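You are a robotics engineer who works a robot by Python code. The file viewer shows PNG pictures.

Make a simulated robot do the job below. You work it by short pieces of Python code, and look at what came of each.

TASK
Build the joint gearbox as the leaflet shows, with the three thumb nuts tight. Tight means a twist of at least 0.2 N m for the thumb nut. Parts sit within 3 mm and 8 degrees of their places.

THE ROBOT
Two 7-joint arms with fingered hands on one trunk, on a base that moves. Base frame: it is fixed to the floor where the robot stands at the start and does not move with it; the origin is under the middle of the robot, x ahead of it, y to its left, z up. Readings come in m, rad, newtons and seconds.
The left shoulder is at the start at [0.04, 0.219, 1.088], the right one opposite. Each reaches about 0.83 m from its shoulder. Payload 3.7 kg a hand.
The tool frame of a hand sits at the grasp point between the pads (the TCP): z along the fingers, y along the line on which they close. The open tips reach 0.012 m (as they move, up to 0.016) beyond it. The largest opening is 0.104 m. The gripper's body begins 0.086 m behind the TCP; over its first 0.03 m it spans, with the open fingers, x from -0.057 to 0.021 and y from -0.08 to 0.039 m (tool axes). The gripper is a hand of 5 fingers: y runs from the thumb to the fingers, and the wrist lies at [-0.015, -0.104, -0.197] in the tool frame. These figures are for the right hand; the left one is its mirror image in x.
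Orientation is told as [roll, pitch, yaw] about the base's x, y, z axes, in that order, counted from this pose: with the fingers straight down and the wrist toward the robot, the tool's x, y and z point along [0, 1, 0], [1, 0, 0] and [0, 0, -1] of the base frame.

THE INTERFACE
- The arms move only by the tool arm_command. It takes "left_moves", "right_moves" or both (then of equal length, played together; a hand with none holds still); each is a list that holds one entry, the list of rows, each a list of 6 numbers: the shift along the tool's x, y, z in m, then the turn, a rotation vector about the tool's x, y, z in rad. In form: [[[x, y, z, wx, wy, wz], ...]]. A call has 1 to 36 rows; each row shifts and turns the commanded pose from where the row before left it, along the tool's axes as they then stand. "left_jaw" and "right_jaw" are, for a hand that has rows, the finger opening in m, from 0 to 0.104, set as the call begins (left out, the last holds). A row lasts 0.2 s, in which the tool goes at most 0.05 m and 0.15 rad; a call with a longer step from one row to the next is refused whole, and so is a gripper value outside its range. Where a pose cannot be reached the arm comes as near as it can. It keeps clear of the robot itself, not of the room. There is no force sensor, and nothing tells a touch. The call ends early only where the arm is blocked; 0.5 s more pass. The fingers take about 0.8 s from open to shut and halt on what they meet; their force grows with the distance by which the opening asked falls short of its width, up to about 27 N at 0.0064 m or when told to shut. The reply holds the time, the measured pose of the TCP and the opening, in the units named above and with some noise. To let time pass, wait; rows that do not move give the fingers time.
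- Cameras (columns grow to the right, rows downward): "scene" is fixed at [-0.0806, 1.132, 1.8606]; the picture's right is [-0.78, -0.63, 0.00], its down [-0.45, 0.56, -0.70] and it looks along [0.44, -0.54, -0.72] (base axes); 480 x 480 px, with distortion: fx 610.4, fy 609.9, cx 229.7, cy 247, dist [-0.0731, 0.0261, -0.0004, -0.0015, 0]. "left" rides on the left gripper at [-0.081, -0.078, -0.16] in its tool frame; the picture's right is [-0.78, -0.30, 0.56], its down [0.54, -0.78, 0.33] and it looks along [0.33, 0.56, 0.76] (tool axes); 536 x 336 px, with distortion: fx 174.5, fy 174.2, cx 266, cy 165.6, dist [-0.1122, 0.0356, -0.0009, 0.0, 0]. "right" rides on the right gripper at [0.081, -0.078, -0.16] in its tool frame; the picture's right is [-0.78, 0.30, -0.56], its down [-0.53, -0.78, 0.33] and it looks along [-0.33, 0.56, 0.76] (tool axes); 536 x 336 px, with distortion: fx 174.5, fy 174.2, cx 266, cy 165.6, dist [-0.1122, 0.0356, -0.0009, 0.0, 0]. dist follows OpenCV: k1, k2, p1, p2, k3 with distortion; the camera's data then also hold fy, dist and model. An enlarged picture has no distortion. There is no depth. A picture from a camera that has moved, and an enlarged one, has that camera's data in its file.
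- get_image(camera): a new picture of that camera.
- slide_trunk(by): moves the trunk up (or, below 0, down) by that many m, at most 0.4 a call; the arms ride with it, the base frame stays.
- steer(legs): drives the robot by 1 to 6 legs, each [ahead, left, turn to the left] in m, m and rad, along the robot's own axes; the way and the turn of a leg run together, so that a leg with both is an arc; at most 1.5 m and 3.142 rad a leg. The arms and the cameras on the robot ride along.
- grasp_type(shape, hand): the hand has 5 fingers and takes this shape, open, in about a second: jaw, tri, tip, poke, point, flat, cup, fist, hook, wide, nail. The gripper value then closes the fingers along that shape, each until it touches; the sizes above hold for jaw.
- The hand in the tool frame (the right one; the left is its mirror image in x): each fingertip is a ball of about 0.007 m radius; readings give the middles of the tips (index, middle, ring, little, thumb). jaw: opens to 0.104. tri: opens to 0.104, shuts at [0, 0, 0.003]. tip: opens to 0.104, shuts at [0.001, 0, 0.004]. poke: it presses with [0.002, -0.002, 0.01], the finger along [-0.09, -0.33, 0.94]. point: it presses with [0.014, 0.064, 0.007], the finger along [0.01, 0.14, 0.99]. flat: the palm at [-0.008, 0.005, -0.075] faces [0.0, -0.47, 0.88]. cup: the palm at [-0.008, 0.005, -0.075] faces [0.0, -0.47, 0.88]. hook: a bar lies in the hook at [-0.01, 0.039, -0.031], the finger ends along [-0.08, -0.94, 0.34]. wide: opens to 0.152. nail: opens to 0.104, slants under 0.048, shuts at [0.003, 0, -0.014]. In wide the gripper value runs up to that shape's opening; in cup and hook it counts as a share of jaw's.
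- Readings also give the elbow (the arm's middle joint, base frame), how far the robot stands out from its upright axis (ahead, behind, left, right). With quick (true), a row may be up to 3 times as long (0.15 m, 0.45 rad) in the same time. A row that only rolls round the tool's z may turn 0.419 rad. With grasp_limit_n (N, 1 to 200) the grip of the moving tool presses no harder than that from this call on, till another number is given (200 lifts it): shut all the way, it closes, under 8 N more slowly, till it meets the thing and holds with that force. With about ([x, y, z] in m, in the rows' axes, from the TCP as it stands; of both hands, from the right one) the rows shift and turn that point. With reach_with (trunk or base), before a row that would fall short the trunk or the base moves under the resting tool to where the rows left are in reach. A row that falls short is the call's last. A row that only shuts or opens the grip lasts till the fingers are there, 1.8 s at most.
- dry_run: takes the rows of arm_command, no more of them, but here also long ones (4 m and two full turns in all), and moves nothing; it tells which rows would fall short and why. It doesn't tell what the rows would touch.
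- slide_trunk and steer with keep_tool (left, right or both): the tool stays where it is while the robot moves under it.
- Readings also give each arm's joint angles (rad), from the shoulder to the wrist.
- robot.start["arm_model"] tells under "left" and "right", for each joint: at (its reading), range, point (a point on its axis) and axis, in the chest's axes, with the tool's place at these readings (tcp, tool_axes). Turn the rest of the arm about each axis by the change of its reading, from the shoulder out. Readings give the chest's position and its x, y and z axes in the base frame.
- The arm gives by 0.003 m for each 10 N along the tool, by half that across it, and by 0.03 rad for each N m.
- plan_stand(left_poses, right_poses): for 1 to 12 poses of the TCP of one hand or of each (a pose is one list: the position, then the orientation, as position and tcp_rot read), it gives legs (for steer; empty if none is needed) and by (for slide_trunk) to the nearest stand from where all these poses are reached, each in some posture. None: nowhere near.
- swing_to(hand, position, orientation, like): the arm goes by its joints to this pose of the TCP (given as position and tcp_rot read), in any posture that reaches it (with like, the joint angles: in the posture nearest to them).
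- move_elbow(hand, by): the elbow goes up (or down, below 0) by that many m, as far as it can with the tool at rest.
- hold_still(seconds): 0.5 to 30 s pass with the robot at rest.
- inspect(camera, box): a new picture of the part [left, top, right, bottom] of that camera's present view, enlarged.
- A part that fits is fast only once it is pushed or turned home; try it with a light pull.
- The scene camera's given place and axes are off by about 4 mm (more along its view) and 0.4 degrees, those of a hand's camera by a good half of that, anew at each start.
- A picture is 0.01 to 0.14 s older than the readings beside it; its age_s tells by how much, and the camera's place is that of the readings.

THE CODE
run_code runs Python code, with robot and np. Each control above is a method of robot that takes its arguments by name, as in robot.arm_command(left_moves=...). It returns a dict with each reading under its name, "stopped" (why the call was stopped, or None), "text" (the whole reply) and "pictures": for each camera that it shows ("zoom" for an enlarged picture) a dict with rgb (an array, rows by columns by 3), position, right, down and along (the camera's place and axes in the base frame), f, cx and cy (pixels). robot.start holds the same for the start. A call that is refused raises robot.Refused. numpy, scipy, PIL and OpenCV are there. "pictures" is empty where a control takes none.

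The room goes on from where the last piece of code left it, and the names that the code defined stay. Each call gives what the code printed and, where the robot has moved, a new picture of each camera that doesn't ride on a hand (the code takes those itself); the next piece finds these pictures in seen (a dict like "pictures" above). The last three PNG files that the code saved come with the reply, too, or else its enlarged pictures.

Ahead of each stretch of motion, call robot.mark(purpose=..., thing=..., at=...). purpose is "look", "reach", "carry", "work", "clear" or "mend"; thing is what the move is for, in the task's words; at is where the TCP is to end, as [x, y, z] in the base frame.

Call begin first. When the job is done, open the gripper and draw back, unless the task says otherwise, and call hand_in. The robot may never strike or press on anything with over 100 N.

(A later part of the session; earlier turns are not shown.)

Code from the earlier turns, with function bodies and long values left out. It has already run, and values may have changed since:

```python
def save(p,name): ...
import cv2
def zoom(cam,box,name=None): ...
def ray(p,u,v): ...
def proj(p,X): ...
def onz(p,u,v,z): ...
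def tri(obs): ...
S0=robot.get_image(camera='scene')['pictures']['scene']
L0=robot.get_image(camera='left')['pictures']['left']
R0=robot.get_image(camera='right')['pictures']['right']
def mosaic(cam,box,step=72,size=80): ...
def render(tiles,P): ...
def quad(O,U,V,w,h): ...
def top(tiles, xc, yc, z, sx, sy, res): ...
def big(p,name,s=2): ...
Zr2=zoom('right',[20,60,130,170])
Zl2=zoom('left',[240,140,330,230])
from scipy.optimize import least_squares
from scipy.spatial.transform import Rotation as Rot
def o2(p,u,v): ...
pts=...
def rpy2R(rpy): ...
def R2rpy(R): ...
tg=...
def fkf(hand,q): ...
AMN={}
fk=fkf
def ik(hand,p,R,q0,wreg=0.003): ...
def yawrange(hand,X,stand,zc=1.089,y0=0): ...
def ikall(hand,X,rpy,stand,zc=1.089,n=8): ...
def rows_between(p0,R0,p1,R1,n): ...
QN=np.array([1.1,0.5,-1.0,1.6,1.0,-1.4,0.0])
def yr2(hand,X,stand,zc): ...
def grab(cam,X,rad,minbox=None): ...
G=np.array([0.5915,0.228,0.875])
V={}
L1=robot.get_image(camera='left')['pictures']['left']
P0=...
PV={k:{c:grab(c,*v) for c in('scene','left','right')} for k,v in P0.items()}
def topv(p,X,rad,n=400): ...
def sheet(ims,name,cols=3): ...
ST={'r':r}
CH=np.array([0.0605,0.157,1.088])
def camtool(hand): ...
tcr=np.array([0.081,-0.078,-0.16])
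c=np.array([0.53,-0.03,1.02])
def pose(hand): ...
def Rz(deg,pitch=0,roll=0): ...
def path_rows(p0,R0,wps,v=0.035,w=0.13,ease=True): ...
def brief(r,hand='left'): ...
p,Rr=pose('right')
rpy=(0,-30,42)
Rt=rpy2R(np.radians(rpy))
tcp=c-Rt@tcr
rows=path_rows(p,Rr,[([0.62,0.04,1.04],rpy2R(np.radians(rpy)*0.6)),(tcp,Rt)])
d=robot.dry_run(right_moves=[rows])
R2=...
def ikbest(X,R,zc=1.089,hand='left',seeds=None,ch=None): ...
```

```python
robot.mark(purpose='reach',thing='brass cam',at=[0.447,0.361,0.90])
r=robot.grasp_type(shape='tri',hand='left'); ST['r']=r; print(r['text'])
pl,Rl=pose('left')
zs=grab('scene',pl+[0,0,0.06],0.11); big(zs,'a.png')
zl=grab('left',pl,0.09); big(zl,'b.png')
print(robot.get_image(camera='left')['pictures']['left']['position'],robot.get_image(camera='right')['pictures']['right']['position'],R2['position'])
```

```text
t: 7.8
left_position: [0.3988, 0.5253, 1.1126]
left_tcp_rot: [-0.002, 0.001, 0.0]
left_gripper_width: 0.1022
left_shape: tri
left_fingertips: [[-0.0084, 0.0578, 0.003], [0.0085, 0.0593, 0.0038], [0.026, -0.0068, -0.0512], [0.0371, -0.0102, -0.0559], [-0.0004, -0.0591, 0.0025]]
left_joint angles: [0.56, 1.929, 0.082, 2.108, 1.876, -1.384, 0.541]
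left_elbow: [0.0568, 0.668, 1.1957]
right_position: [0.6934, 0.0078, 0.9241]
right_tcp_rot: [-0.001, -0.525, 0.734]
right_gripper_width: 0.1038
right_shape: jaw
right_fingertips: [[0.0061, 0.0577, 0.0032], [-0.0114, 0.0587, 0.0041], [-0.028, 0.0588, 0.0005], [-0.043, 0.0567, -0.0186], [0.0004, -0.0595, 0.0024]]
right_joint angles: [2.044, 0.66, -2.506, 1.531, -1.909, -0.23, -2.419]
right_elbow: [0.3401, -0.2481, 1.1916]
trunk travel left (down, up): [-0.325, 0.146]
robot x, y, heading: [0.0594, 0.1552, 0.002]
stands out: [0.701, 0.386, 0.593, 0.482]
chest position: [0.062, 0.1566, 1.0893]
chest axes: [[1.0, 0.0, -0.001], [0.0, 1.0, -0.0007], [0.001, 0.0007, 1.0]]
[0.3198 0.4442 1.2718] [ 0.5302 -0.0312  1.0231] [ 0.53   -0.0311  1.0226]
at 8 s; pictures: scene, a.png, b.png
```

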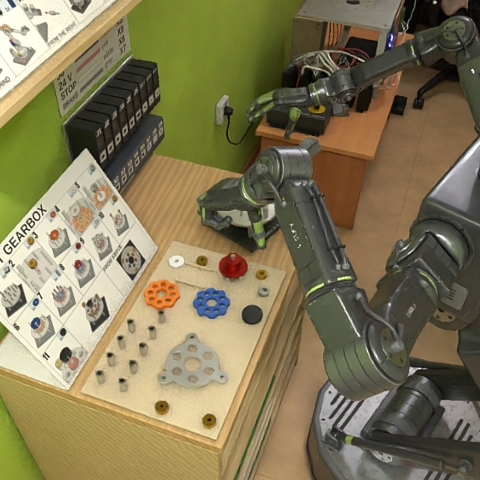

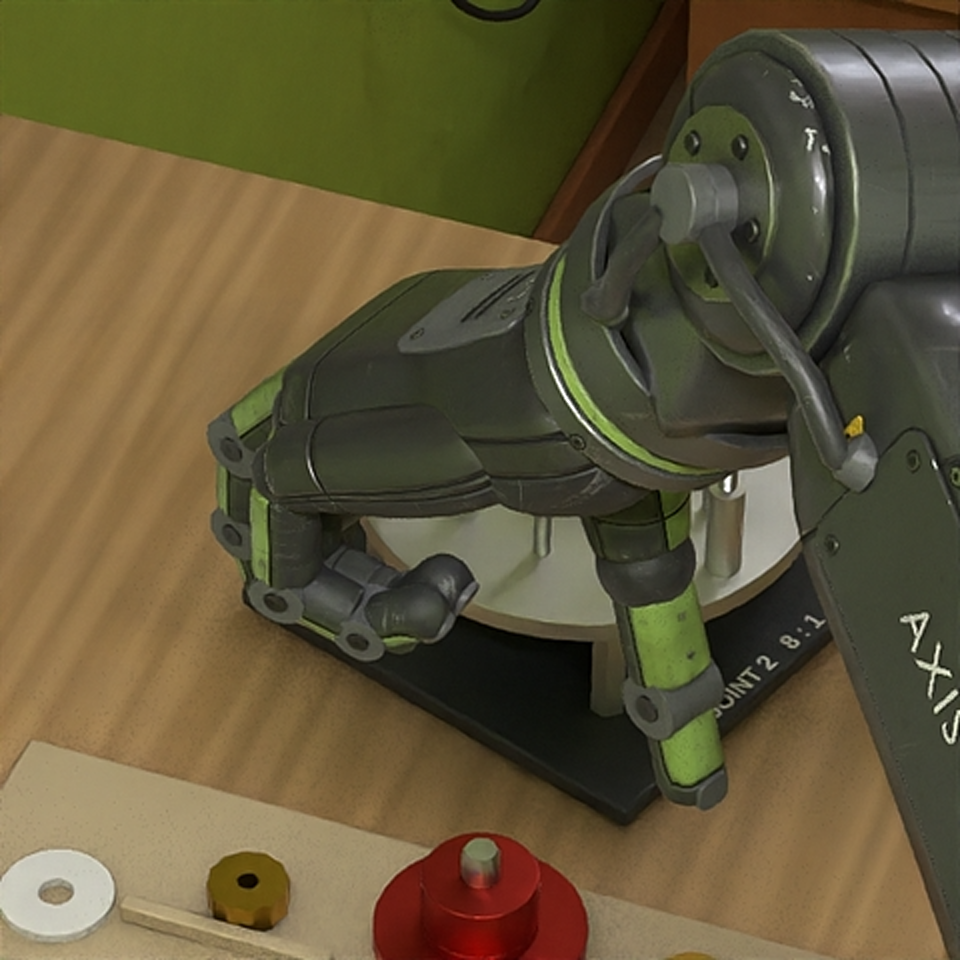

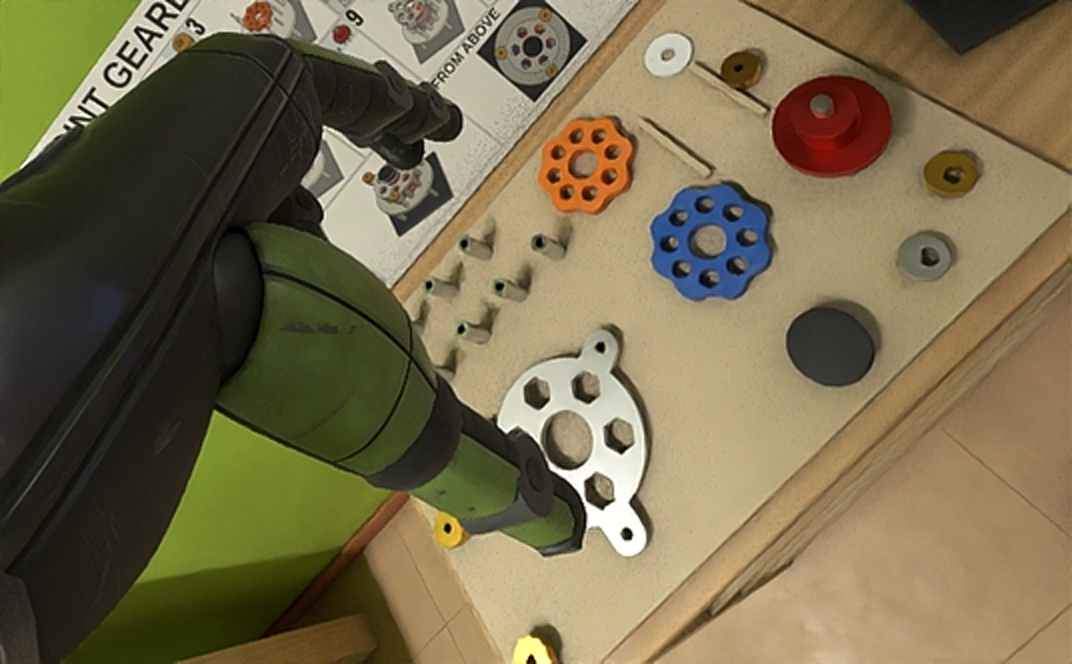

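```python
def flip(q):
    q=np.array(q,float).copy(); q[4]-=np.pi; q[5]*=-1; q[6]-=np.pi; return q
FS=[flip(s) for s in[[1.7,0.2,-1.7,1.4,1.3,-1.7,1.8],[1.4,0.8,-1.5,1.7,1.5,-1.5,1.0],[2.0,0.3,-2.0,1.8,1.8,-1.5,2.5],[1.9,0.5,-2.2,1.8,1.6,-1.7,3.2],[2.2,0.5,-2.3,1.8,1.9,-1.5,3.2]]]
for yaw in(105,115,125):
    for z in(0.815,0.98): print('brass',yaw,z,ikbest([0.447,0.361,z],Rz(yaw),seeds=FS))
for yaw in(-60,-40,0,45,90,120): print('gear',yaw,ikbest([0.592,0.228,0.89],Rz(yaw),seeds=FS))
for k in('washer','orange','rollfar','nutfar'):
    for yaw in(0,45,90): print(k,yaw,ikbest(tg[k],Rz(yaw),seeds=FS))
qe=ikbest([0.447,0.361,0.98],Rz(112),seeds=FS)[1]; q0=np.array(ST['r']['left_joint angles'])
for s in np.linspace(0,1,11):
    t,Rt,P,_=fk('left',q0+(qe-q0)*s); print((t+CH).round(3),(P[3]+CH).round(2),Rt[:,2].round(2))
```

```text
brass 105 0.815 (np.float64(0.32), array([ 1.84,  0.46, -2.17,  1.91, -1.46,  1.69,  0.03]), array([0.38, 0.5 , 1.16]))
brass 105 0.98 (np.float64(0.22), array([ 2.33,  0.43, -2.23,  1.9 , -1.09,  1.79, -0.2 ]), array([0.32, 0.49, 1.29]))
brass 115 0.815 (np.float64(0.3), array([ 1.82,  0.46, -2.16,  1.84, -1.37,  1.7 ,  0.13]), array([0.38, 0.5 , 1.15]))
brass 115 0.98 (np.float64(0.25), array([ 2.36,  0.38, -2.31,  1.83, -0.97,  1.76, -0.12]), array([0.32, 0.48, 1.29]))
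brass 125 0.815 (np.float64(0.3), array([ 1.81,  0.47, -2.15,  1.78, -1.28,  1.71,  0.22]), array([0.38, 0.5 , 1.15]))
brass 125 0.98 (np.float64(0.22), array([ 2.34,  0.39, -2.31,  1.77, -0.89,  1.79, -0.01]), array([0.33, 0.48, 1.29]))
gear -60 (np.float64(0.04), array([ 2.16,  0.37, -2.53,  1.59, -0.38,  0.39,  2.39]), array([0.36, 0.48, 1.24]))
gear -40 (np.float64(0.39), array([ 1.96,  0.57, -2.11,  1.73, -1.61,  0.62, -2.61]), array([0.36, 0.53, 1.18]))
gear 0 (np.float64(0.71), array([ 1.74,  0.52, -1.79,  1.81, -2.11,  1.26, -1.71]), array([0.38, 0.51, 1.13]))
gear 45 (np.float64(0.48), array([ 1.95,  0.18, -2.09,  1.58, -1.74,  1.48, -0.99]), array([0.4 , 0.41, 1.2 ]))
gear 90 (np.float64(0.25), array([ 1.88, -0.04, -2.15,  1.12, -1.35,  1.76, -0.58]), array([0.4 , 0.34, 1.18]))
gear 120 (np.float64(0.07), array([ 1.79, -0.16, -2.22,  0.72, -1.1 ,  1.94, -0.34]), array([0.41, 0.31, 1.15]))
washer 0 (np.float64(0.71), array([ 1.59,  0.99, -1.86,  1.67, -2.12,  0.84, -2.2 ]), array([0.29, 0.63, 1.09]))
washer 45 (np.float64(0.64), array([ 1.61,  0.78, -1.89,  1.62, -2.22,  1.37, -1.35]), array([0.34, 0.58, 1.09]))
washer 90 (np.float64(0.31), array([ 1.78,  0.43, -2.26,  1.25, -1.66,  1.52, -0.78]), array([0.39, 0.49, 1.14]))
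orange 0 (np.float64(0.52), array([ 1.59,  1.26, -1.84,  1.71, -1.99,  0.76, -2.48]), array([0.22, 0.67, 1.09]))
orange 45 (np.float64(0.6), array([ 1.65,  1.08, -1.93,  1.75, -2.26,  1.27, -1.48]), array([0.27, 0.64, 1.1 ]))
orange 90 (np.float64(0.31), array([ 1.59,  0.83, -1.86,  1.47, -2.04,  1.7 , -0.9 ]), array([0.33, 0.59, 1.09]))
rollfar 0 None
rollfar 45 (np.float64(0.79), array([ 1.35,  1.47, -1.53,  1.41, -2.07,  0.94, -2.21]), array([0.15, 0.69, 1.08]))
rollfar 90 (np.float64(0.61), array([ 1.62,  1.25, -1.86,  1.27, -2.14,  1.4 , -1.43]), array([0.22, 0.67, 1.09]))
nutfar 0 (np.float64(0.37), array([ 0.26,  2.2 , -1.33,  1.93, -2.44, -0.3 , -2.1 ]), array([0.06, 0.64, 1.26]))
nutfar 45 (np.float64(0.32), array([ 1.44,  2.17, -1.81,  2.19, -2.32,  0.88, -2.01]), array([-0.06,  0.65,  1.11]))
nutfar 90 (np.float64(0.32), array([ 1.56,  1.92, -1.86,  2.2 , -2.36,  1.55, -1.19]), array([0.01, 0.68, 1.09]))
[0.396 0.524 1.115] [0.06 0.67 1.2 ] [-0.  0. -1.]
[0.478 0.544 1.131] [0.07 0.68 1.15] [ 0.36 -0.02 -0.93]
[0.545 0.539 1.16 ] [0.1  0.69 1.11] [ 0.66 -0.02 -0.75]
[0.59  0.495 1.198] [0.15 0.69 1.08] [ 0.87 -0.06 -0.48]
[0.602 0.412 1.233] [0.19 0.68 1.07] [ 0.96 -0.19 -0.18]
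[0.575 0.303 1.246] [0.24 0.66 1.08] [ 0.9  -0.43  0.07]
[0.515 0.199 1.215] [0.28 0.63 1.1 ] [ 0.67 -0.73  0.17]
[0.446 0.138 1.136] [0.31 0.6  1.14] [ 0.33 -0.94  0.01]
[0.403 0.151 1.033] [0.33 0.57 1.19] [ 0.03 -0.93 -0.37]
[0.409 0.237 0.962] [0.34 0.53 1.24] [-0.08 -0.59 -0.8 ]
[0.447 0.362 0.978] [0.32 0.49 1.29] [-0. -0. -1.]
at 8 s; pictures: none, as the robot has not moved
```

```python
robot.mark(purpose='reach',thing='brass cam',at=[0.447,0.361,0.97])
qe=ikbest([0.447,0.361,0.97],Rz(112),seeds=FS)[1]
r=robot.swing_to(hand='left',position=[0.447,0.361,0.97],orientation=[0,0,float(np.radians(112))],like=[float(a) for a in qe]); ST['r']=r; brief(r); brief(r,'right'); print(r['left_elbow'])
L3=robot.get_image(camera='left')['pictures']['left']; save(L3,'a.png')
R3=robot.get_image(camera='right')['pictures']['right']; save(R3,'b.png')
V['l3']=grab('left',G,0.08); big(V['l3'],'c.png')
```

```text
t 13.5 stop None [0.4476, 0.3611, 0.9688] [  0.3   0.  111.8] w 0.1022 q [ 2.28  0.44 -2.2   1.87 -1.05  1.82 -0.09] chest z 1.0866
t 13.5 stop None [0.6929, 0.0069, 0.9223] [ -0.1 -30.1  42.1] w 0.1038 q [ 2.05  0.66 -2.51  1.54 -1.91 -0.23 -2.42] chest z 1.0866
[0.335, 0.4965, 1.27]
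at 14 s; pictures: scene, a.png, b.png, c.png
```

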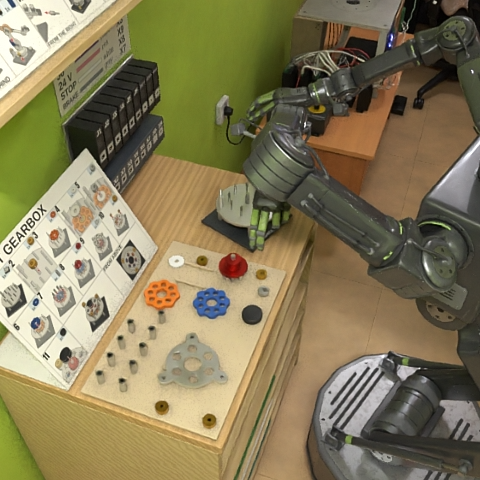

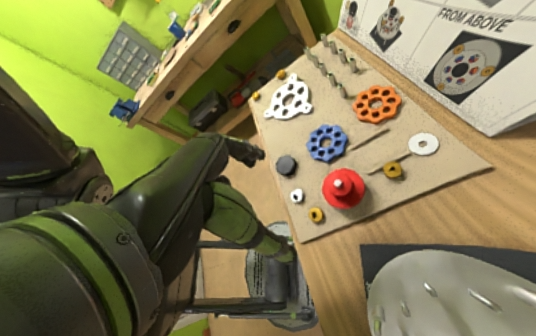

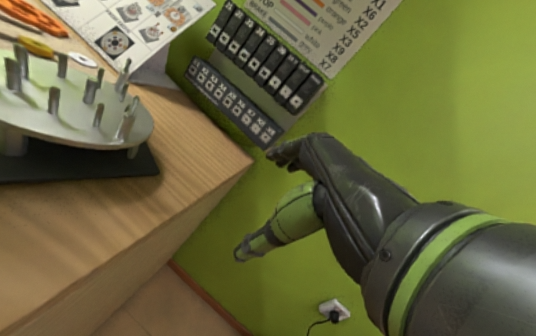

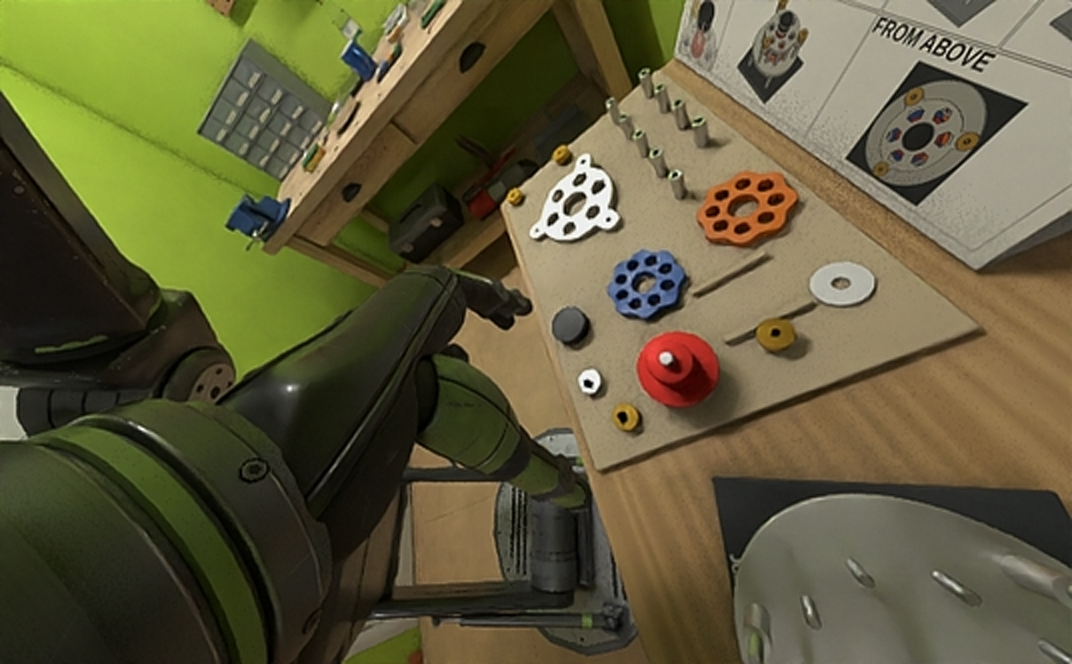

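```python
from scipy.ndimage import map_coordinates, gaussian_filter
def smp(p,P):
    if '_g' not in p: p['_g']=cv2.GaussianBlur(np.asarray(p['rgb']).astype(np.float32),(0,0),0.7)
    uv=proj(p,P).astype(np.float32); sh=uv.shape[:-1]; uv=uv.reshape(-1,2); n=len(uv); pad=(-n)%1000
    uv=np.vstack([uv,np.zeros((pad,2),np.float32)]).reshape(-1,1000,2)
    im=cv2.remap(p['_g'],uv[...,0],uv[...,1],cv2.INTER_LINEAR,borderMode=cv2.BORDER_CONSTANT,borderValue=(np.nan,)*3)
    return im.reshape(-1,3)[:n].reshape(sh+(3,))
def fitcirc(p,X,R,search=0.003,dR=0.0005,arc=None,fixR=False,Rm=np.eye(3),win=0.0007):
    X=np.array(X,float); th=np.linspace(0,2*np.pi,72,endpoint=False) if arc is None else np.radians(np.linspace(*arc,60))
    U=np.stack([np.cos(th),np.sin(th),0*th],1)@Rm.T; px=np.linalg.norm(X-p['position'])/p['f']; h=max(px*0.8,0.0002)
    if search>0:
        g=np.arange(-search,search+1e-9,0.0003); C=X+np.stack(np.meshgrid(g,g,[0]),-1).reshape(-1,3)@Rm.T; best=(-1,)
        for Rr in([R] if dR==0 else[R-dR,R,R+dR]):
            d=np.linalg.norm(smp(p,C[:,None]+U*(Rr+h))-smp(p,C[:,None]+U*(Rr-h)),axis=-1); sc=np.sqrt(np.nan_to_num(d)).mean(1); i=sc.argmax()
            if sc[i]>best[0]: best=(sc[i],C[i],Rr)
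        X=best[1]; R=R if fixR else best[2]
    for w_ in(win,win*0.7):
        o=np.linspace(-w_,w_,21); PP=X+U[:,None]*(R+o)[None,:,None]
        d=np.linalg.norm(smp(p,PP+U[:,None]*h*0.7)-smp(p,PP-U[:,None]*h*0.7),axis=-1); ok=~np.isnan(d).any(1); d=np.nan_to_num(d)
        if ok.sum()<20: return None
        j=d.argmax(1); mx=d.max(1); ok&=(j>0)&(j<20)
        if ok.sum()<12: return None
        ww=np.clip(d-0.8*mx[:,None],0,None)+1e-9; e=(ww*o).sum(1)/ww.sum(1); wt=np.sqrt(np.minimum(mx/np.median(mx[ok]),1.5))*ok
        Ul=U@Rm; A_=np.c_[Ul[:,0],Ul[:,1],np.ones(len(th))*(0 if fixR else 1)]; w2=wt.copy()
        for it in range(5):
            s=np.linalg.lstsq(A_*w2[:,None],e*w2,rcond=None)[0]; res=e-A_@s; w2=wt/np.sqrt(1+(res/0.00012)**2)
        X=X+Rm@[s[0],s[1],0]; R+=s[2]
    return X,R,float(np.mean(ok&(np.abs(res)<0.0002)))
for k,v in P0.items(): PV[k]['l3']=grab('left',*v)
def ztop(k): return {'brass':0.8175,'steel':0.8175,'knob':0.82,'washer':0.812,'nut0':0.8225,'blue':0.8175,'orange':0.8175,'hub':0.84}[k]
sheet([topv(PV[k]['l3'],[*P0[k][0][:2],ztop(k)],P0[k][1]*1.1) for k in P0],'a.png')
sheet([topv(PV[k]['scene'],[*P0[k][0][:2],ztop(k)],P0[k][1]*1.1) for k in P0],'b.png')
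```

```text
at 14 s; pictures: a.png, b.png
```

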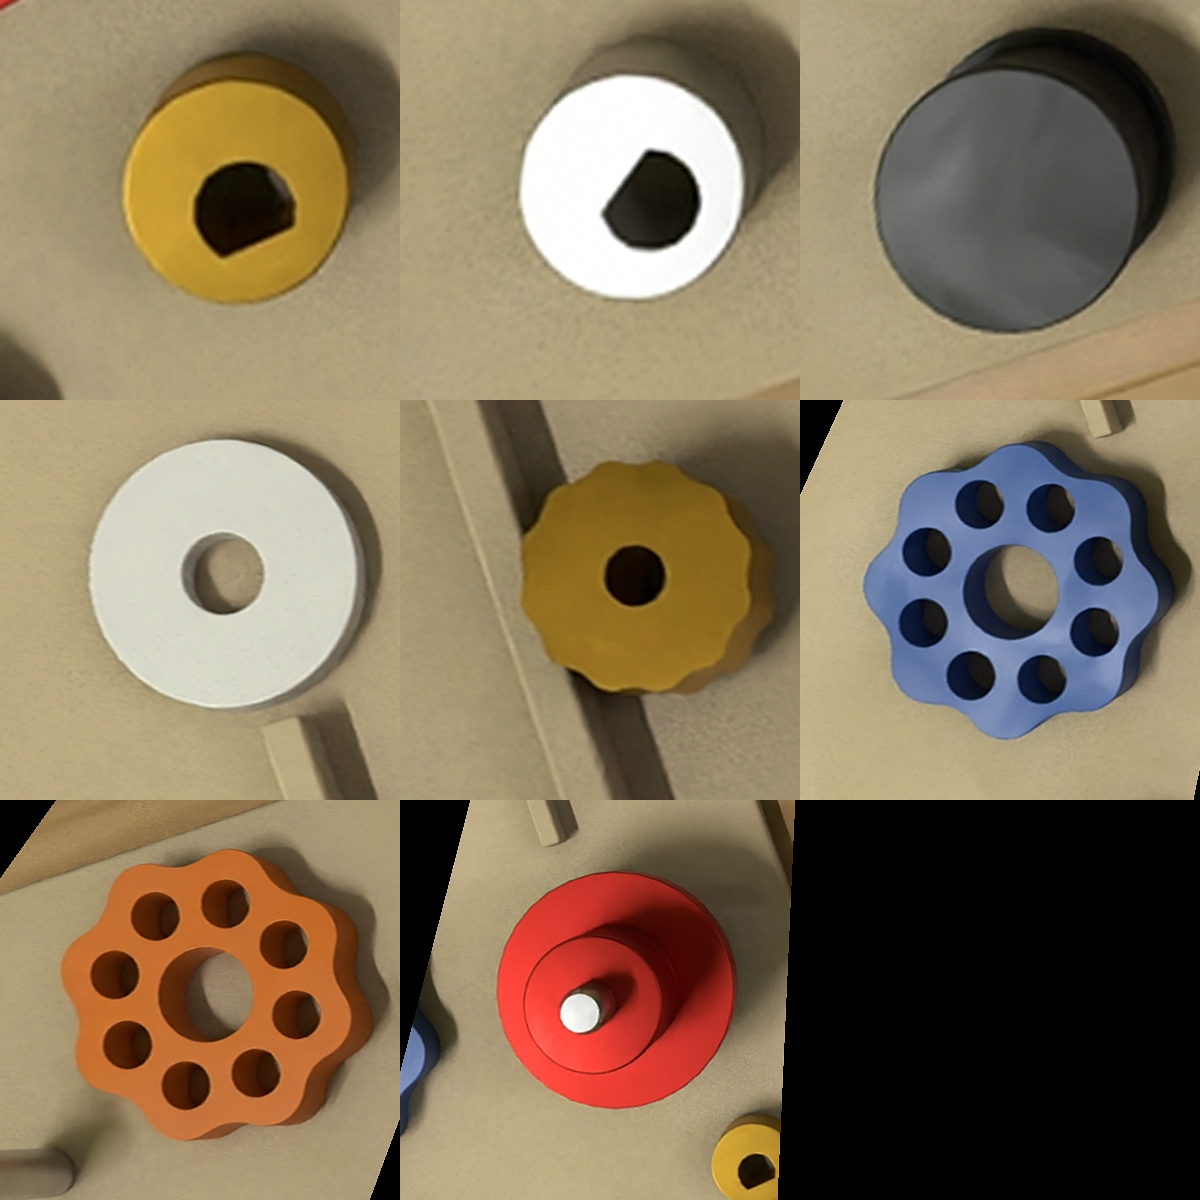

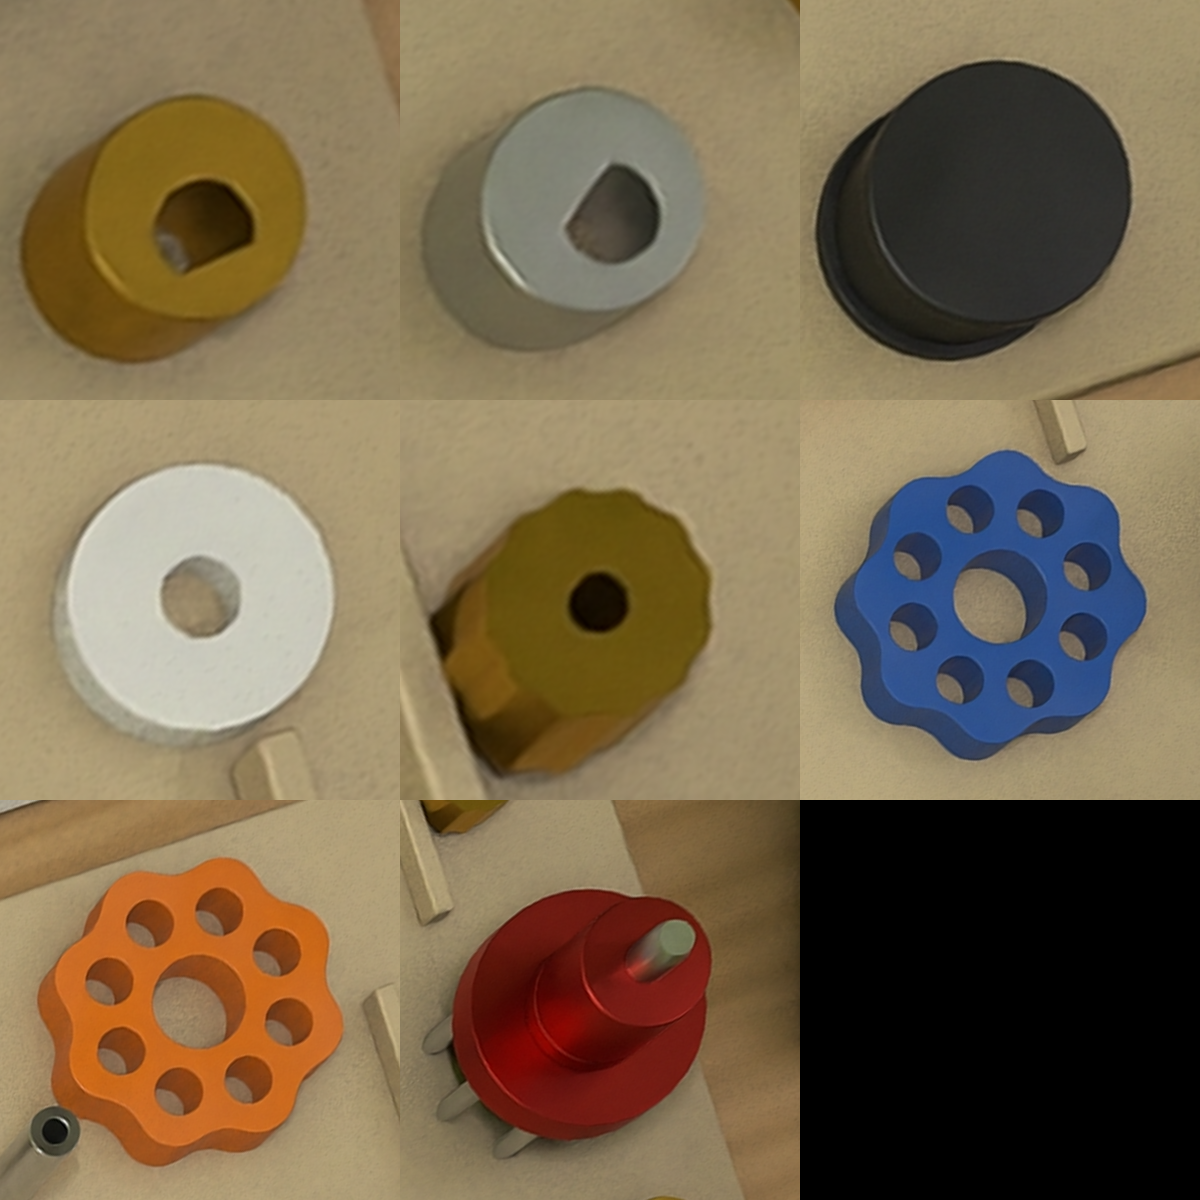

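```python
OBS=[]  # (view key, cam, picture, feature, uv)
def addobs(vk,cam,p,feat,uv,w=1.0): OBS.append((vk,cam,p,feat,np.array(uv,float),w))
for k,o in pts.items():
    if k in('A','B','C','shaft','hubtop') or k[0]=='p' and k[1].isdigit():
        for p,u,v in o:
            vk,cam=('s','scene') if p['f']>3000 else (('l0','left') if p['position'][1]>0.2 else ('r0','right'))
            addobs(vk,cam,p,k,(u,v),0.7)
F={'brass':([0.4471,0.3611,0.8175],0.01225),'steel':([0.4122,0.3993,0.8175],0.01225),'knob':([0.3906,0.4679,0.82],0.0213),'washer':([0.6265,0.4523,0.812],0.0184),
'blue':([0.4802,0.4982,0.8175],0.0129),'orange':([0.5834,0.549,0.8175],0.0129),'hub':([0.5011,0.3964,0.84],0.0325),'nut0':([0.577,0.4179,0.8225],0.0034)}
views={'s':('scene',lambda k:PV[k]['scene']),'l1':('left',lambda k:PV[k]['left']),'r1':('right',lambda k:PV[k]['right']),'l3':('left',lambda k:PV[k]['l3']),'l0':('left',lambda k:Zl2),'r0':('right',lambda k:Zr2)}
for k,(X,R) in F.items():
    for vk,(cam,g) in views.items():
        p=g(k); o=fitcirc(p,X,R,search=0.006,dR=0.0003)
        if o is None: print(k,vk,None); continue
        print(k,vk,((o[0]-X)*1000).round(1)[:2],round(o[1]*1000,2),round(o[2],2),end=' | ')
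        if o[2]>0.55 and abs(o[1]-R)<0.0006:
            addobs(vk,cam,p,k,proj(p,o[0]))
            if k in('blue','orange'):
                a0={'blue':20.5,'orange':-10}[k]
                for j in range(8):
                    a=np.radians(a0+45*j); o2_=fitcirc(p,o[0]+0.0255*np.array([np.cos(a),np.sin(a),0]),0.0065,search=0.0015,dR=0)
                    if o2_ is not None and o2_[2]>0.6 and abs(o2_[1]-0.0065)<0.0005: addobs(vk,cam,p,k+str(j),proj(p,o2_[0]),0.5)
    print()
print(len(OBS))
```

```text
brass s [-0.8  0.6] 12.41 0.64 | brass l1 [-0.8 -3. ] 12.3 0.61 | brass r1 [ 1.4 -2. ] 12.38 0.65 | brass l3 [ 0.7 -4. ] 12.38 0.93 | brass l0 [ 0.3 -1.6] 12.27 0.67 | brass r0 [-0.3  0.8] 12.36 0.71 | 
steel s [-0.4  1. ] 12.04 0.57 | steel l1 [-0.8 -2.1] 12.59 0.75 | steel r1 [ 1.3 -1.6] 12.33 0.83 | steel l3 [ 1.4 -3.5] 12.26 1.0 | steel l0 [ 0.4 -1.2] 12.39 0.71 | steel r0 [-0.3  1. ] 12.28 0.88 | 
knob s [1.2 0. ] 21.82 0.72 | knob l1 [-0.6 -0.8] 22.02 0.58 | knob r1 [0.4 0.2] 22.07 0.58 | knob l3 [-0.4 -1. ] 21.8 0.72 | knob l0 [0.6 1.2] 22.01 0.61 | knob r0 [0.  3.5] 21.39 0.22 | 
washer s [ 0.3 -0.1] 18.29 0.99 | washer l1 [ 1.4 -2. ] 18.47 0.97 | washer r1 [3.2 0.1] 18.46 1.0 | washer l3 [ 3.6 -3.2] 18.43 1.0 | washer l0 [ 2.2 -1.2] 18.47 0.9 | washer r0 [1.4 2.9] 18.44 0.96 | 
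blue s [ 0.9 -0.1] 12.94 0.97 | blue l1 [ 0.4 -1.6] 13.08 0.94 | blue r1 [ 1.6 -0.5] 13.1 0.99 | blue l3 [ 2.2 -3. ] 13.17 1.0 | blue l0 [ 1.2 -0.7] 13.03 0.9 | blue r0 [0.1 2.1] 13.07 0.96 | 
orange s [-0.5  0.2] 12.94 1.0 | orange l1 [-0.4 -0.5] 13.07 1.0 | orange r1 [0.4 1.5] 13.1 1.0 | orange l3 [ 1.4 -1.6] 13.12 1.0 | orange l0 [0.4 0.4] 12.98 0.89 | orange r0 None

hub s [-2.1  3.3] 32.59 0.62 | hub l1 [-1.2 -1.8] 32.73 0.83 | hub r1 [ 1.3 -1.5] 32.68 0.88 | hub l3 [ 2.7 -4.2] 32.66 0.72 | hub l0 [-0.8 -1.9] 32.77 0.68 | hub r0 [-0.7  0.2] 32.61 0.81 | 
nut0 s [-0.4  0.1] 3.27 0.97 | nut0 l1 [ 0.3 -2.3] 3.27 1.0 | nut0 r1 [ 2.2 -0.6] 3.3 1.0 | nut0 l3 [ 2.7 -3.9] 3.35 1.0 | nut0 l0 [ 1.5 -1.7] 2.96 0.93 | nut0 r0 [0.6 1.9] 3.09 0.99 | 
173
at 14 s; pictures: none, as the robot has not moved
```

```python
for k,uv in dict(p8=(478,131),p0=(600,99),p1=(721,153),p2=(790,267),p3=(781,394),p4=(692,483),p5=(557,484),p6=(441,387),p7=(408,246),shaft=(619,289),A=(925,319),C=(477,494)).items():
    addobs('r1','right',V['r1'],k,o2(V['r1'],*uv)[1:],0.7)
CAL={'scene':np.zeros(6),'left':np.zeros(6),'right':np.zeros(6)}
def applyd(p,d,e=None):
    Rc=np.stack([p['right'],p['down'],p['along']],1); U,_,Vt=np.linalg.svd(Rc); Rc=U@Vt
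    pos=p['position']+Rc@d[:3]; Rc=Rc@cv2.Rodrigues(np.array(d[3:],float))[0]
    if e is not None: pos=pos+e[:3]; Rc=cv2.Rodrigues(np.array(e[3:],float))[0]@Rc
    q=dict(p); q.update(position=pos,right=Rc[:,0],down=Rc[:,1],along=Rc[:,2]); return q
def cor(p,cam=None): return applyd(p,CAL[cam or p['cam']])
def ba(sig_pos=0.0004,sig_rot=0.001,verbose=True):
    feats=sorted({o[3] for o in OBS}); feats=[f for f in feats if len({o[0] for o in OBS if o[3]==f})>1]
    obs=[o for o in OBS if o[3] in feats]; vks=sorted({o[0] for o in obs if o[1]!='scene'}); cams=['scene','left','right']
    X0=np.array([tri([(cor(o[2],o[1]),*o[4]) for o in obs if o[3]==f])[0] for f in feats])
    nf=len(feats); grp={}
    for o in obs: grp.setdefault((o[0],o[1]),[]).append(o)
    GG=[]
    for (vk,cam),os_ in grp.items():
        p=dict(os_[0][2],f=1.0,cx=0,cy=0); 
        GG.append((vk,cam,p,np.array([feats.index(o[3]) for o in os_]),np.array([[(o[4][0]-o[2]['cx'])/o[2]['f'],(o[4][1]-o[2]['cy'])/o[2]['f']] for o in os_]),np.array([o[5] for o in os_])))
    def res(x,parts=False):
        X=x[:3*nf].reshape(-1,3); cd=x[3*nf:3*nf+18].reshape(3,6); ev=x[3*nf+18:].reshape(-1,6); out=[]
        for vk,cam,p,idx,xy,w in GG:
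            q=applyd(p,cd[cams.index(cam)],ev[vks.index(vk)] if cam!='scene' else None)
            dep=(X[idx]-q['position'])@q['along']; e=(proj(q,X[idx])-xy)*dep[:,None]
            if parts: print(vk,len(idx),'rms mm',round(float(np.sqrt((e**2).mean()))*1000,3),'max',round(float(np.abs(e).max())*1000,2),feats[idx[np.abs(e).max(1).argmax()]])
            e=(e*w[:,None]/0.00015).ravel(); out.append(np.sign(e)*np.sqrt(2*(np.sqrt(1+e*e)-1)))
        out+= [cd[0]/([0.003,0.003,0.006]+[0.006]*3),(cd[1:]/([0.002]*3+[0.004]*3)).ravel(),(ev/([sig_pos]*3+[sig_rot]*3)).ravel()]
        return np.concatenate(out)
    x0=np.r_[X0.ravel(),np.concatenate([CAL[c] for c in cams]),np.zeros(6*len(vks))]
    s=least_squares(res,x0,x_scale=1e-3,max_nfev=30); x=s.x
    for i,c_ in enumerate(cams): CAL[c_]=x[3*nf+6*i:3*nf+6*i+6]
    cov=np.linalg.inv(s.jac.T@s.jac); sd=np.sqrt(np.diag(cov))
    if verbose:
        res(x,True)
        for i,c_ in enumerate(cams): print(c_,(CAL[c_]*1000).round(1),'sd',(sd[3*nf+6*i:3*nf+6*i+6]*1000).round(1))
        for i,v in enumerate(vks): print(v,(x[3*nf+18+6*i:3*nf+24+6*i]*1000).round(2))
    return {f:x[3*i:3*i+3] for i,f in enumerate(feats)},{f:sd[3*i:3*i+3] for i,f in enumerate(feats)}
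W,SD=ba()
for k in W:
    if not(k[-1].isdigit() and k[:4] in('blue','oran')): print(k,W[k].round(4),(SD[k]*1000).round(2))
```

```text
s 38 rms mm 0.126 max 0.5 p0
r0 28 rms mm 0.201 max 0.99 p8
l0 37 rms mm 0.165 max 0.54 brass
l1 23 rms mm 0.052 max 0.15 orange0
r1 35 rms mm 0.158 max 0.7 C
l3 24 rms mm 0.061 max 0.21 steel
scene [ 0.6  0.  -2.1  2.8 -0.1 -2.6] sd [2.2 2.2 2.8 1.7 1.6 1.8]
left [-0.1 -0.4  1.7  2.6 -0.9 -0.8] sd [1.  0.7 1.1 1.6 1.3 1.6]
right [ 0.8 -0.5 -0.5 -6.   2.7  4.1] sd [1.  0.9 1.2 1.6 1.5 1.7]
l0 [-0.04  0.07 -0.53  0.22  0.41  0.25]
l1 [ 0.06 -0.08 -0.18 -0.38  0.16 -0.1 ]
l3 [-0.03  0.01  0.66  0.64  0.39 -0.18]
r0 [ 0.21 -0.64  0.3  -0.35 -0.35 -0.03]
r1 [-0.2   0.63 -0.26  0.25  0.46 -0.43]
A [0.614  0.1642 0.9162] [0.83 0.79 1.79]
B [0.6351 0.2762 0.916 ] [0.73 0.64 1.73]
C [0.5277 0.2385 0.9161] [0.6  0.6  1.69]
blue [0.4819 0.4959 0.8203] [0.45 0.47 1.75]
brass [0.4477 0.3587 0.8202] [0.43 0.44 1.74]
hub [0.5024 0.3945 0.8391] [0.45 0.43 1.73]
hubtop [0.5021 0.3944 0.8716] [0.47 0.45 1.7 ]
knob [0.3916 0.4668 0.8249] [0.44 0.46 1.72]
nut0 [0.5783 0.4154 0.8248] [0.55 0.5  1.8 ]
orange [0.5835 0.5475 0.8205] [0.61 0.61 1.79]
p0 [0.6323 0.2485 0.8905] [0.75 0.67 1.79]
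p1 [0.6371 0.218  0.8914] [0.79 0.72 1.8 ]
p2 [0.6214 0.1907 0.8908] [0.79 0.75 1.81]
p3 [0.5917 0.1803 0.891 ] [0.76 0.75 1.81]
p4 [0.5626 0.1911 0.891 ] [0.69 0.71 1.78]
p5 [0.5474 0.2186 0.8909] [0.65 0.65 1.75]
p6 [0.5529 0.2493 0.8909] [0.63 0.61 1.74]
p7 [0.5767 0.2694 0.8912] [0.65 0.6  1.74]
p8 [0.6084 0.2689 0.8912] [0.71 0.63 1.77]
shaft [0.5924 0.2259 0.8938] [0.72 0.68 1.79]
steel [0.4133 0.3974 0.8198] [0.41 0.43 1.73]
washer [0.6284 0.45   0.8146] [0.65 0.57 1.84]
at 14 s; pictures: none, as the robot has not moved
```

```python
CMD={'left':(np.array([0.447,0.361,0.97]),Rz(112))}
LOG=[]
def go(wps,jaw=None,v=0.035,w=0.13,hand='left',check=True,limit=None,pre=0,post=0,ease=True,quiet=False,**kw):
    p0,R0c=CMD[hand]; rows=[[0.0]*6]*pre+(path_rows(p0,R0c,wps,v,w,ease) if wps else [])+[[0.0]*6]*post
    assert len(rows)<=36,len(rows)
    if check and wps:
        d=robot.dry_run(**{hand+'_moves':[rows]})
        if 'every row' not in d['text']: print('NOT RUN:',d['text']); raise RuntimeError('reach')
    a={hand+'_moves':[rows]}
    if jaw is not None: a[hand+'_jaw']=float(jaw)
    if limit is not None: a['grasp_limit_n']=limit
    r=robot.arm_command(**a,**kw); ST['r']=r
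    if wps: CMD[hand]=(np.array(wps[-1][0],float),wps[-1][1])
    pm,Rm_=pose(hand); LOG.append((r['t'],CMD[hand],pm,Rm_,r[hand+'_gripper_width'],r[hand+'_fingertips'],r[hand+'_shape']))
    if not quiet or r['stopped']:
        print('t',r['t'],'n',len(rows),'stop',r['stopped'],'pos',pm,'err mm',((pm-CMD[hand][0])*1000).round(1),'rot err',np.degrees(Rot.from_matrix(Rm_@CMD[hand][1].T).as_rotvec()).round(2),'w',r[hand+'_gripper_width'],'q',np.round(r[hand+'_joint angles'],2))
    return r
def tips(hand='left',world=False):
    T=np.array(ST['r'][hand+'_fingertips']); p,R=pose(hand); return p+T@R.T if world else T
Rg=Rz(112); Pb=W['brass']-Rg[:,1]*0.001; Pb[2]=0.862
robot.mark(purpose='reach',thing='brass cam',at=[float(Pb[0]),float(Pb[1]),0.824])
go([(Pb,Rg)],jaw=0.034,v=0.03); print(tips())
a=grab('left',[*Pb[:2],0.835],0.04); b=grab('scene',[*Pb[:2],0.85],0.06); big(a,'a.png'); big(b,'b.png')
```

```text
t 15.1 n 5 stop None pos [0.4471 0.3558 0.8605] err mm [-1.  -2.  -1.5] rot err [-0.11  0.27 -0.22] w 0.0332 q [ 2.06  0.39 -2.29  1.89 -1.21  1.62  0.03]
[[-0.0089  0.0235  0.0034]
 [ 0.0084  0.0224  0.0041]
 [ 0.025  -0.0073 -0.0569]
 [ 0.0359 -0.008  -0.0624]
 [-0.0003 -0.0239  0.0034]]
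at 15 s; pictures: scene, a.png, b.png
```

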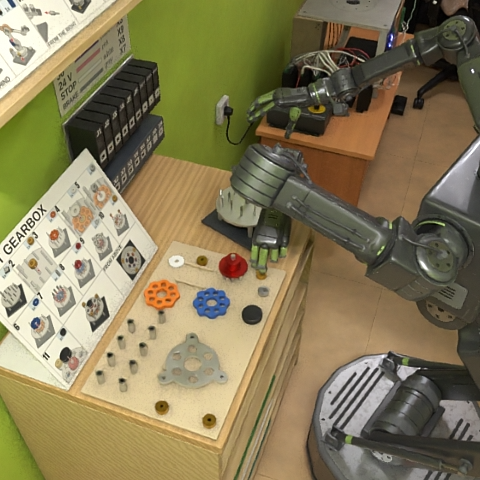

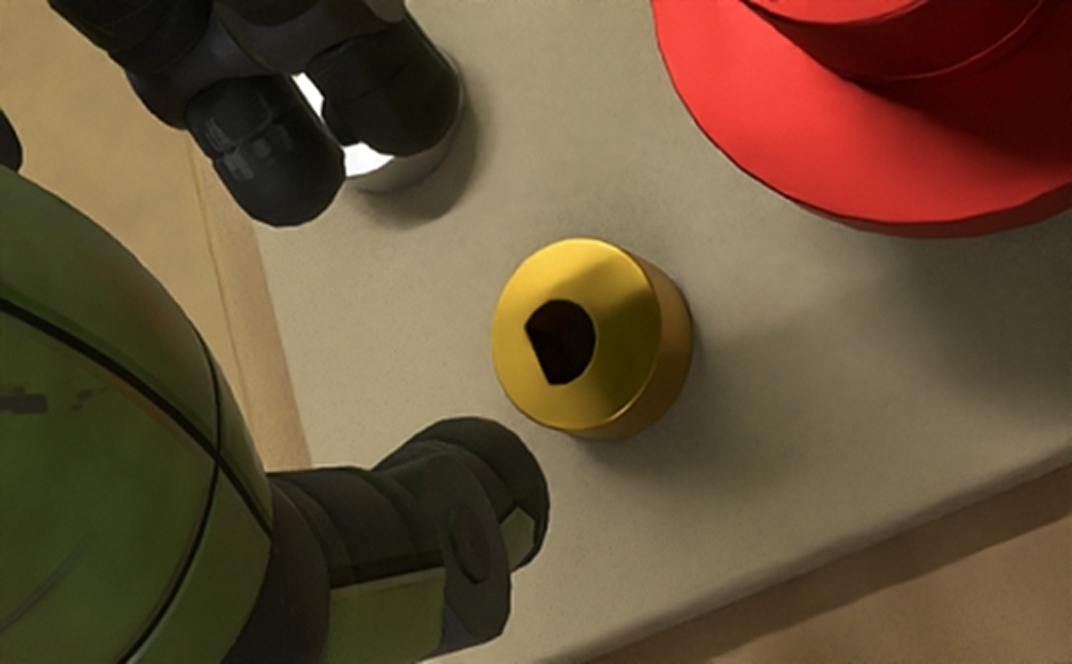

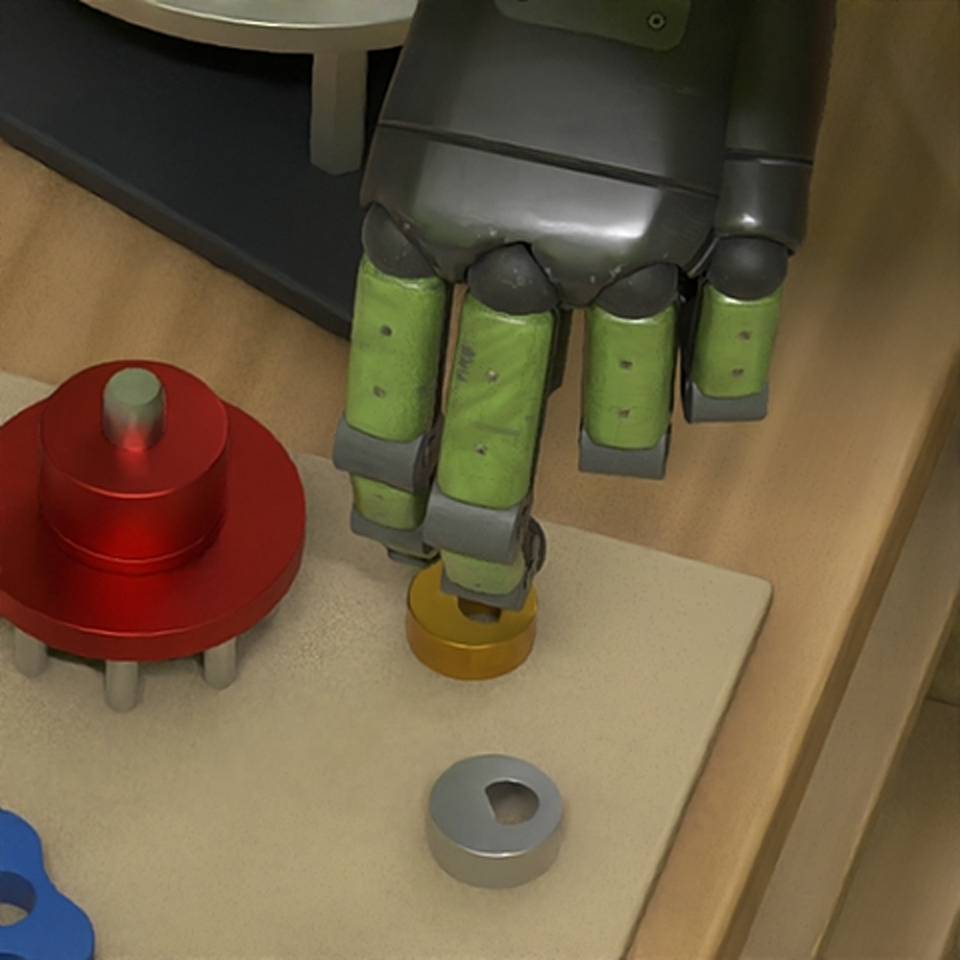

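```python
def gimg(p):
    if '_g' not in p: p['_g']=cv2.GaussianBlur(np.asarray(p['rgb']).astype(np.float32),(0,0),0.7)
    return p['_g']
def smpuv(p,uv):
    sh=uv.shape[:-1]; uv=uv.reshape(-1,2).astype(np.float32); n=len(uv); uv=np.vstack([uv,np.zeros(((-n)%1000,2),np.float32)]).reshape(-1,1000,2)
    return cv2.remap(gimg(p),uv[...,0],uv[...,1],cv2.INTER_LINEAR,borderMode=cv2.BORDER_CONSTANT,borderValue=(np.nan,)*3).reshape(-1,3)[:n].reshape(sh+(3,))
def efit(pics,model,x0,sig,wins=(0.0015,0.001,0.0006,0.0005),masks=None,thr=8,verbose=True):
    "model(x,pic)->(points,tangents). Edge-based fit over corrected pictures; sig: prior sd per parameter (0 = fixed)"
    x0=np.array(x0,float); sig=np.array(sig,float); free=sig>0; x=x0.copy()
    for win in wins:
        D=[]
        for i,p in enumerate(pics):
            P,T=model(x,p); uv=proj(p,P); t=proj(p,P+T*1e-4)-uv; t/=np.linalg.norm(t,axis=1)[:,None]+1e-12; n=np.c_[t[:,1],-t[:,0]]
            mpp=float(((P-p['position'])@p['along']).mean()/p['f']); k=max(win/mpp,1.8); o=np.linspace(-k,k,int(2*k/0.35)+1)
            S=uv[:,None]+n[:,None]*o[None,:,None]; d=0
            for s_ in(-1,0,1): d=d+smpuv(p,S+n[:,None]*0.9+t[:,None]*s_)-smpuv(p,S-n[:,None]*0.9+t[:,None]*s_)
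            d=np.linalg.norm(d/3,axis=-1); ok=~np.isnan(d).any(1); d=np.nan_to_num(d)
            dw=d*np.exp(-0.5*(o/(k*0.9))**2); j=dw.argmax(1); mx=d[np.arange(len(j)),j]
            near=np.abs(o[None]-o[j][:,None])<1.5; ww=np.clip(d-0.75*mx[:,None],0,None)*near+1e-9; e=(ww*o).sum(1)/ww.sum(1)
            ok&=(j>0)&(j<len(o)-1)&(mx>thr)
            if masks is not None: ok&=masks(P,p)
            D.append((p,uv+n*e[:,None],n,ok*np.sqrt(np.minimum(mx/30,1)),mpp))
        def res(y,raw=False):
            xx=x0.copy(); xx[free]=y; out=[]
            for p,tg_,n,w,mpp in D:
                e=((proj(p,model(xx,p)[0])-tg_)*n).sum(1)
                if raw: out.append((e*mpp,w)); continue
                e=e/max(0.45,0.00012/mpp); out.append(w*np.sign(e)*np.sqrt(np.log1p(e*e))*0.5)
            return out if raw else np.concatenate(out+[(y-x0[free])/sig[free]])
        s=least_squares(res,x[free],x_scale=sig[free],max_nfev=25); x[free]=s.x
    sd=np.zeros(len(x)); sd[free]=np.sqrt(np.diag(np.linalg.inv(s.jac.T@s.jac)))
    q=[round(float(np.mean((w>0)&(np.abs(e)<0.0003))),2) for e,w in res(s.x,True)]
    if verbose: print('fit',x.round(4),'sd(e-3)',(sd*1000).round(2),'inl',q)
    return x
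def circ(R,z=0,c=(0,0),n=48,a0=0,a1=360):
    th=np.radians(a0+(a1-a0)*(np.arange(n)+0.5)/n); return np.c_[c[0]+R*np.cos(th),c[1]+R*np.sin(th),z+0*th],np.c_[-np.sin(th),np.cos(th),0*th]
def line(a,b,n=10):
    a,b=np.array(a,float),np.array(b,float); s=(np.arange(n)+0.5)/n; return a+s[:,None]*(b-a),np.tile((b-a)/np.linalg.norm(b-a),(n,1))
def cat(*ms): return np.vstack([m[0] for m in ms]),np.vstack([m[1] for m in ms])
def RX(x): return cv2.Rodrigues(np.array([x[4],x[5],0.]))[0]@cv2.Rodrigues(np.array([0,0,x[3]],float))[0]
def place(m,x): R=RX(x); return m[0]@R.T+x[:3],m[1]@R.T
def dshape(r,d,z=0,c=(0,0)):
    a=np.degrees(np.arccos(d/r)); h=np.sqrt(r*r-d*d)*0.85
    return cat(circ(r,z,c,28,a+4,356-a),line([c[0]+d,c[1]-h,z],[c[0]+d,c[1]+h,z],16))
def cam_model(x,p):  # origin: hole centre on the top face, x axis toward the flat; x[6]=ecc, x[7]=R, x[8]=r, x[9]=d
    return place(cat(circ(x[7],0,(x[6],0),56),dshape(x[8],x[9])),x)
def show(pics,ptsf,name,s=2,crop=None,cols=2):
    ims=[]
    for p in pics:
        im=cv2.resize(np.asarray(p['rgb']).astype(np.uint8),None,fx=s,fy=s,interpolation=cv2.INTER_CUBIC); P=ptsf(p); uv=(proj(p,P)+0.5)*s-0.5
        for u,v in uv:
            if abs(u)<5000 and abs(v)<5000: cv2.circle(im,(int(round(u*8)),int(round(v*8))),8,(255,0,255),-1,cv2.LINE_AA,3)
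        if crop:
            c_=np.clip(((uv.max(0)+uv.min(0))/2).astype(int),0,[im.shape[1]-1,im.shape[0]-1]); im=im[max(0,c_[1]-crop):c_[1]+crop,max(0,c_[0]-crop):c_[0]+crop]
        ims.append(im)
    sheet(ims,name,min(cols,len(ims)))
def ballsil(p,C,r=0.007,n=40):
    out=[]
    for c_ in np.atleast_2d(C):
        d=c_-p['position']; d/=np.linalg.norm(d); u=np.cross(d,[0.3,0.2,1]);u/=np.linalg.norm(u);v=np.cross(d,u); th=np.linspace(0,2*np.pi,n,endpoint=False)
        out.append(c_+r*(np.cos(th)[:,None]*u+np.sin(th)[:,None]*v))
    return np.vstack(out)
ac=cor(a); o=fitcirc(ac,W['brass'],0.0123); print(o)
al=np.radians(203); e_=-0.0025
xb=efit([ac],cam_model,[*(o[0]-e_*np.array([np.cos(al),np.sin(al),0])),al,0,0,e_,0.0123,0.0055,0.004],[.002,.002,0,.2,0,0,.001,.001,.001,.001]); print(np.degrees(xb[3]))
show([ac],lambda p:np.vstack([cam_model(xb,p)[0],ballsil(p,tips(world=True)[[0,1,4]])]),'a.png')
show([cor(b)],lambda p:np.vstack([cam_model(xb,p)[0],ballsil(p,tips(world=True)[[0,1,4]])]),'b.png')
```

```text
(array([0.4493, 0.3578, 0.8202]), np.float64(0.012231402510283828), 0.8611111111111112)
fit [ 0.447   0.3569  0.8202  3.5028  0.      0.     -0.0025  0.0123  0.0054  0.0035] sd(e-3) [ 0.1   0.07  0.   31.14  0.    0.    0.12  0.04  0.06  0.13] inl [0.96]
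200.69380956466603
at 15 s; pictures: a.png, b.png
```

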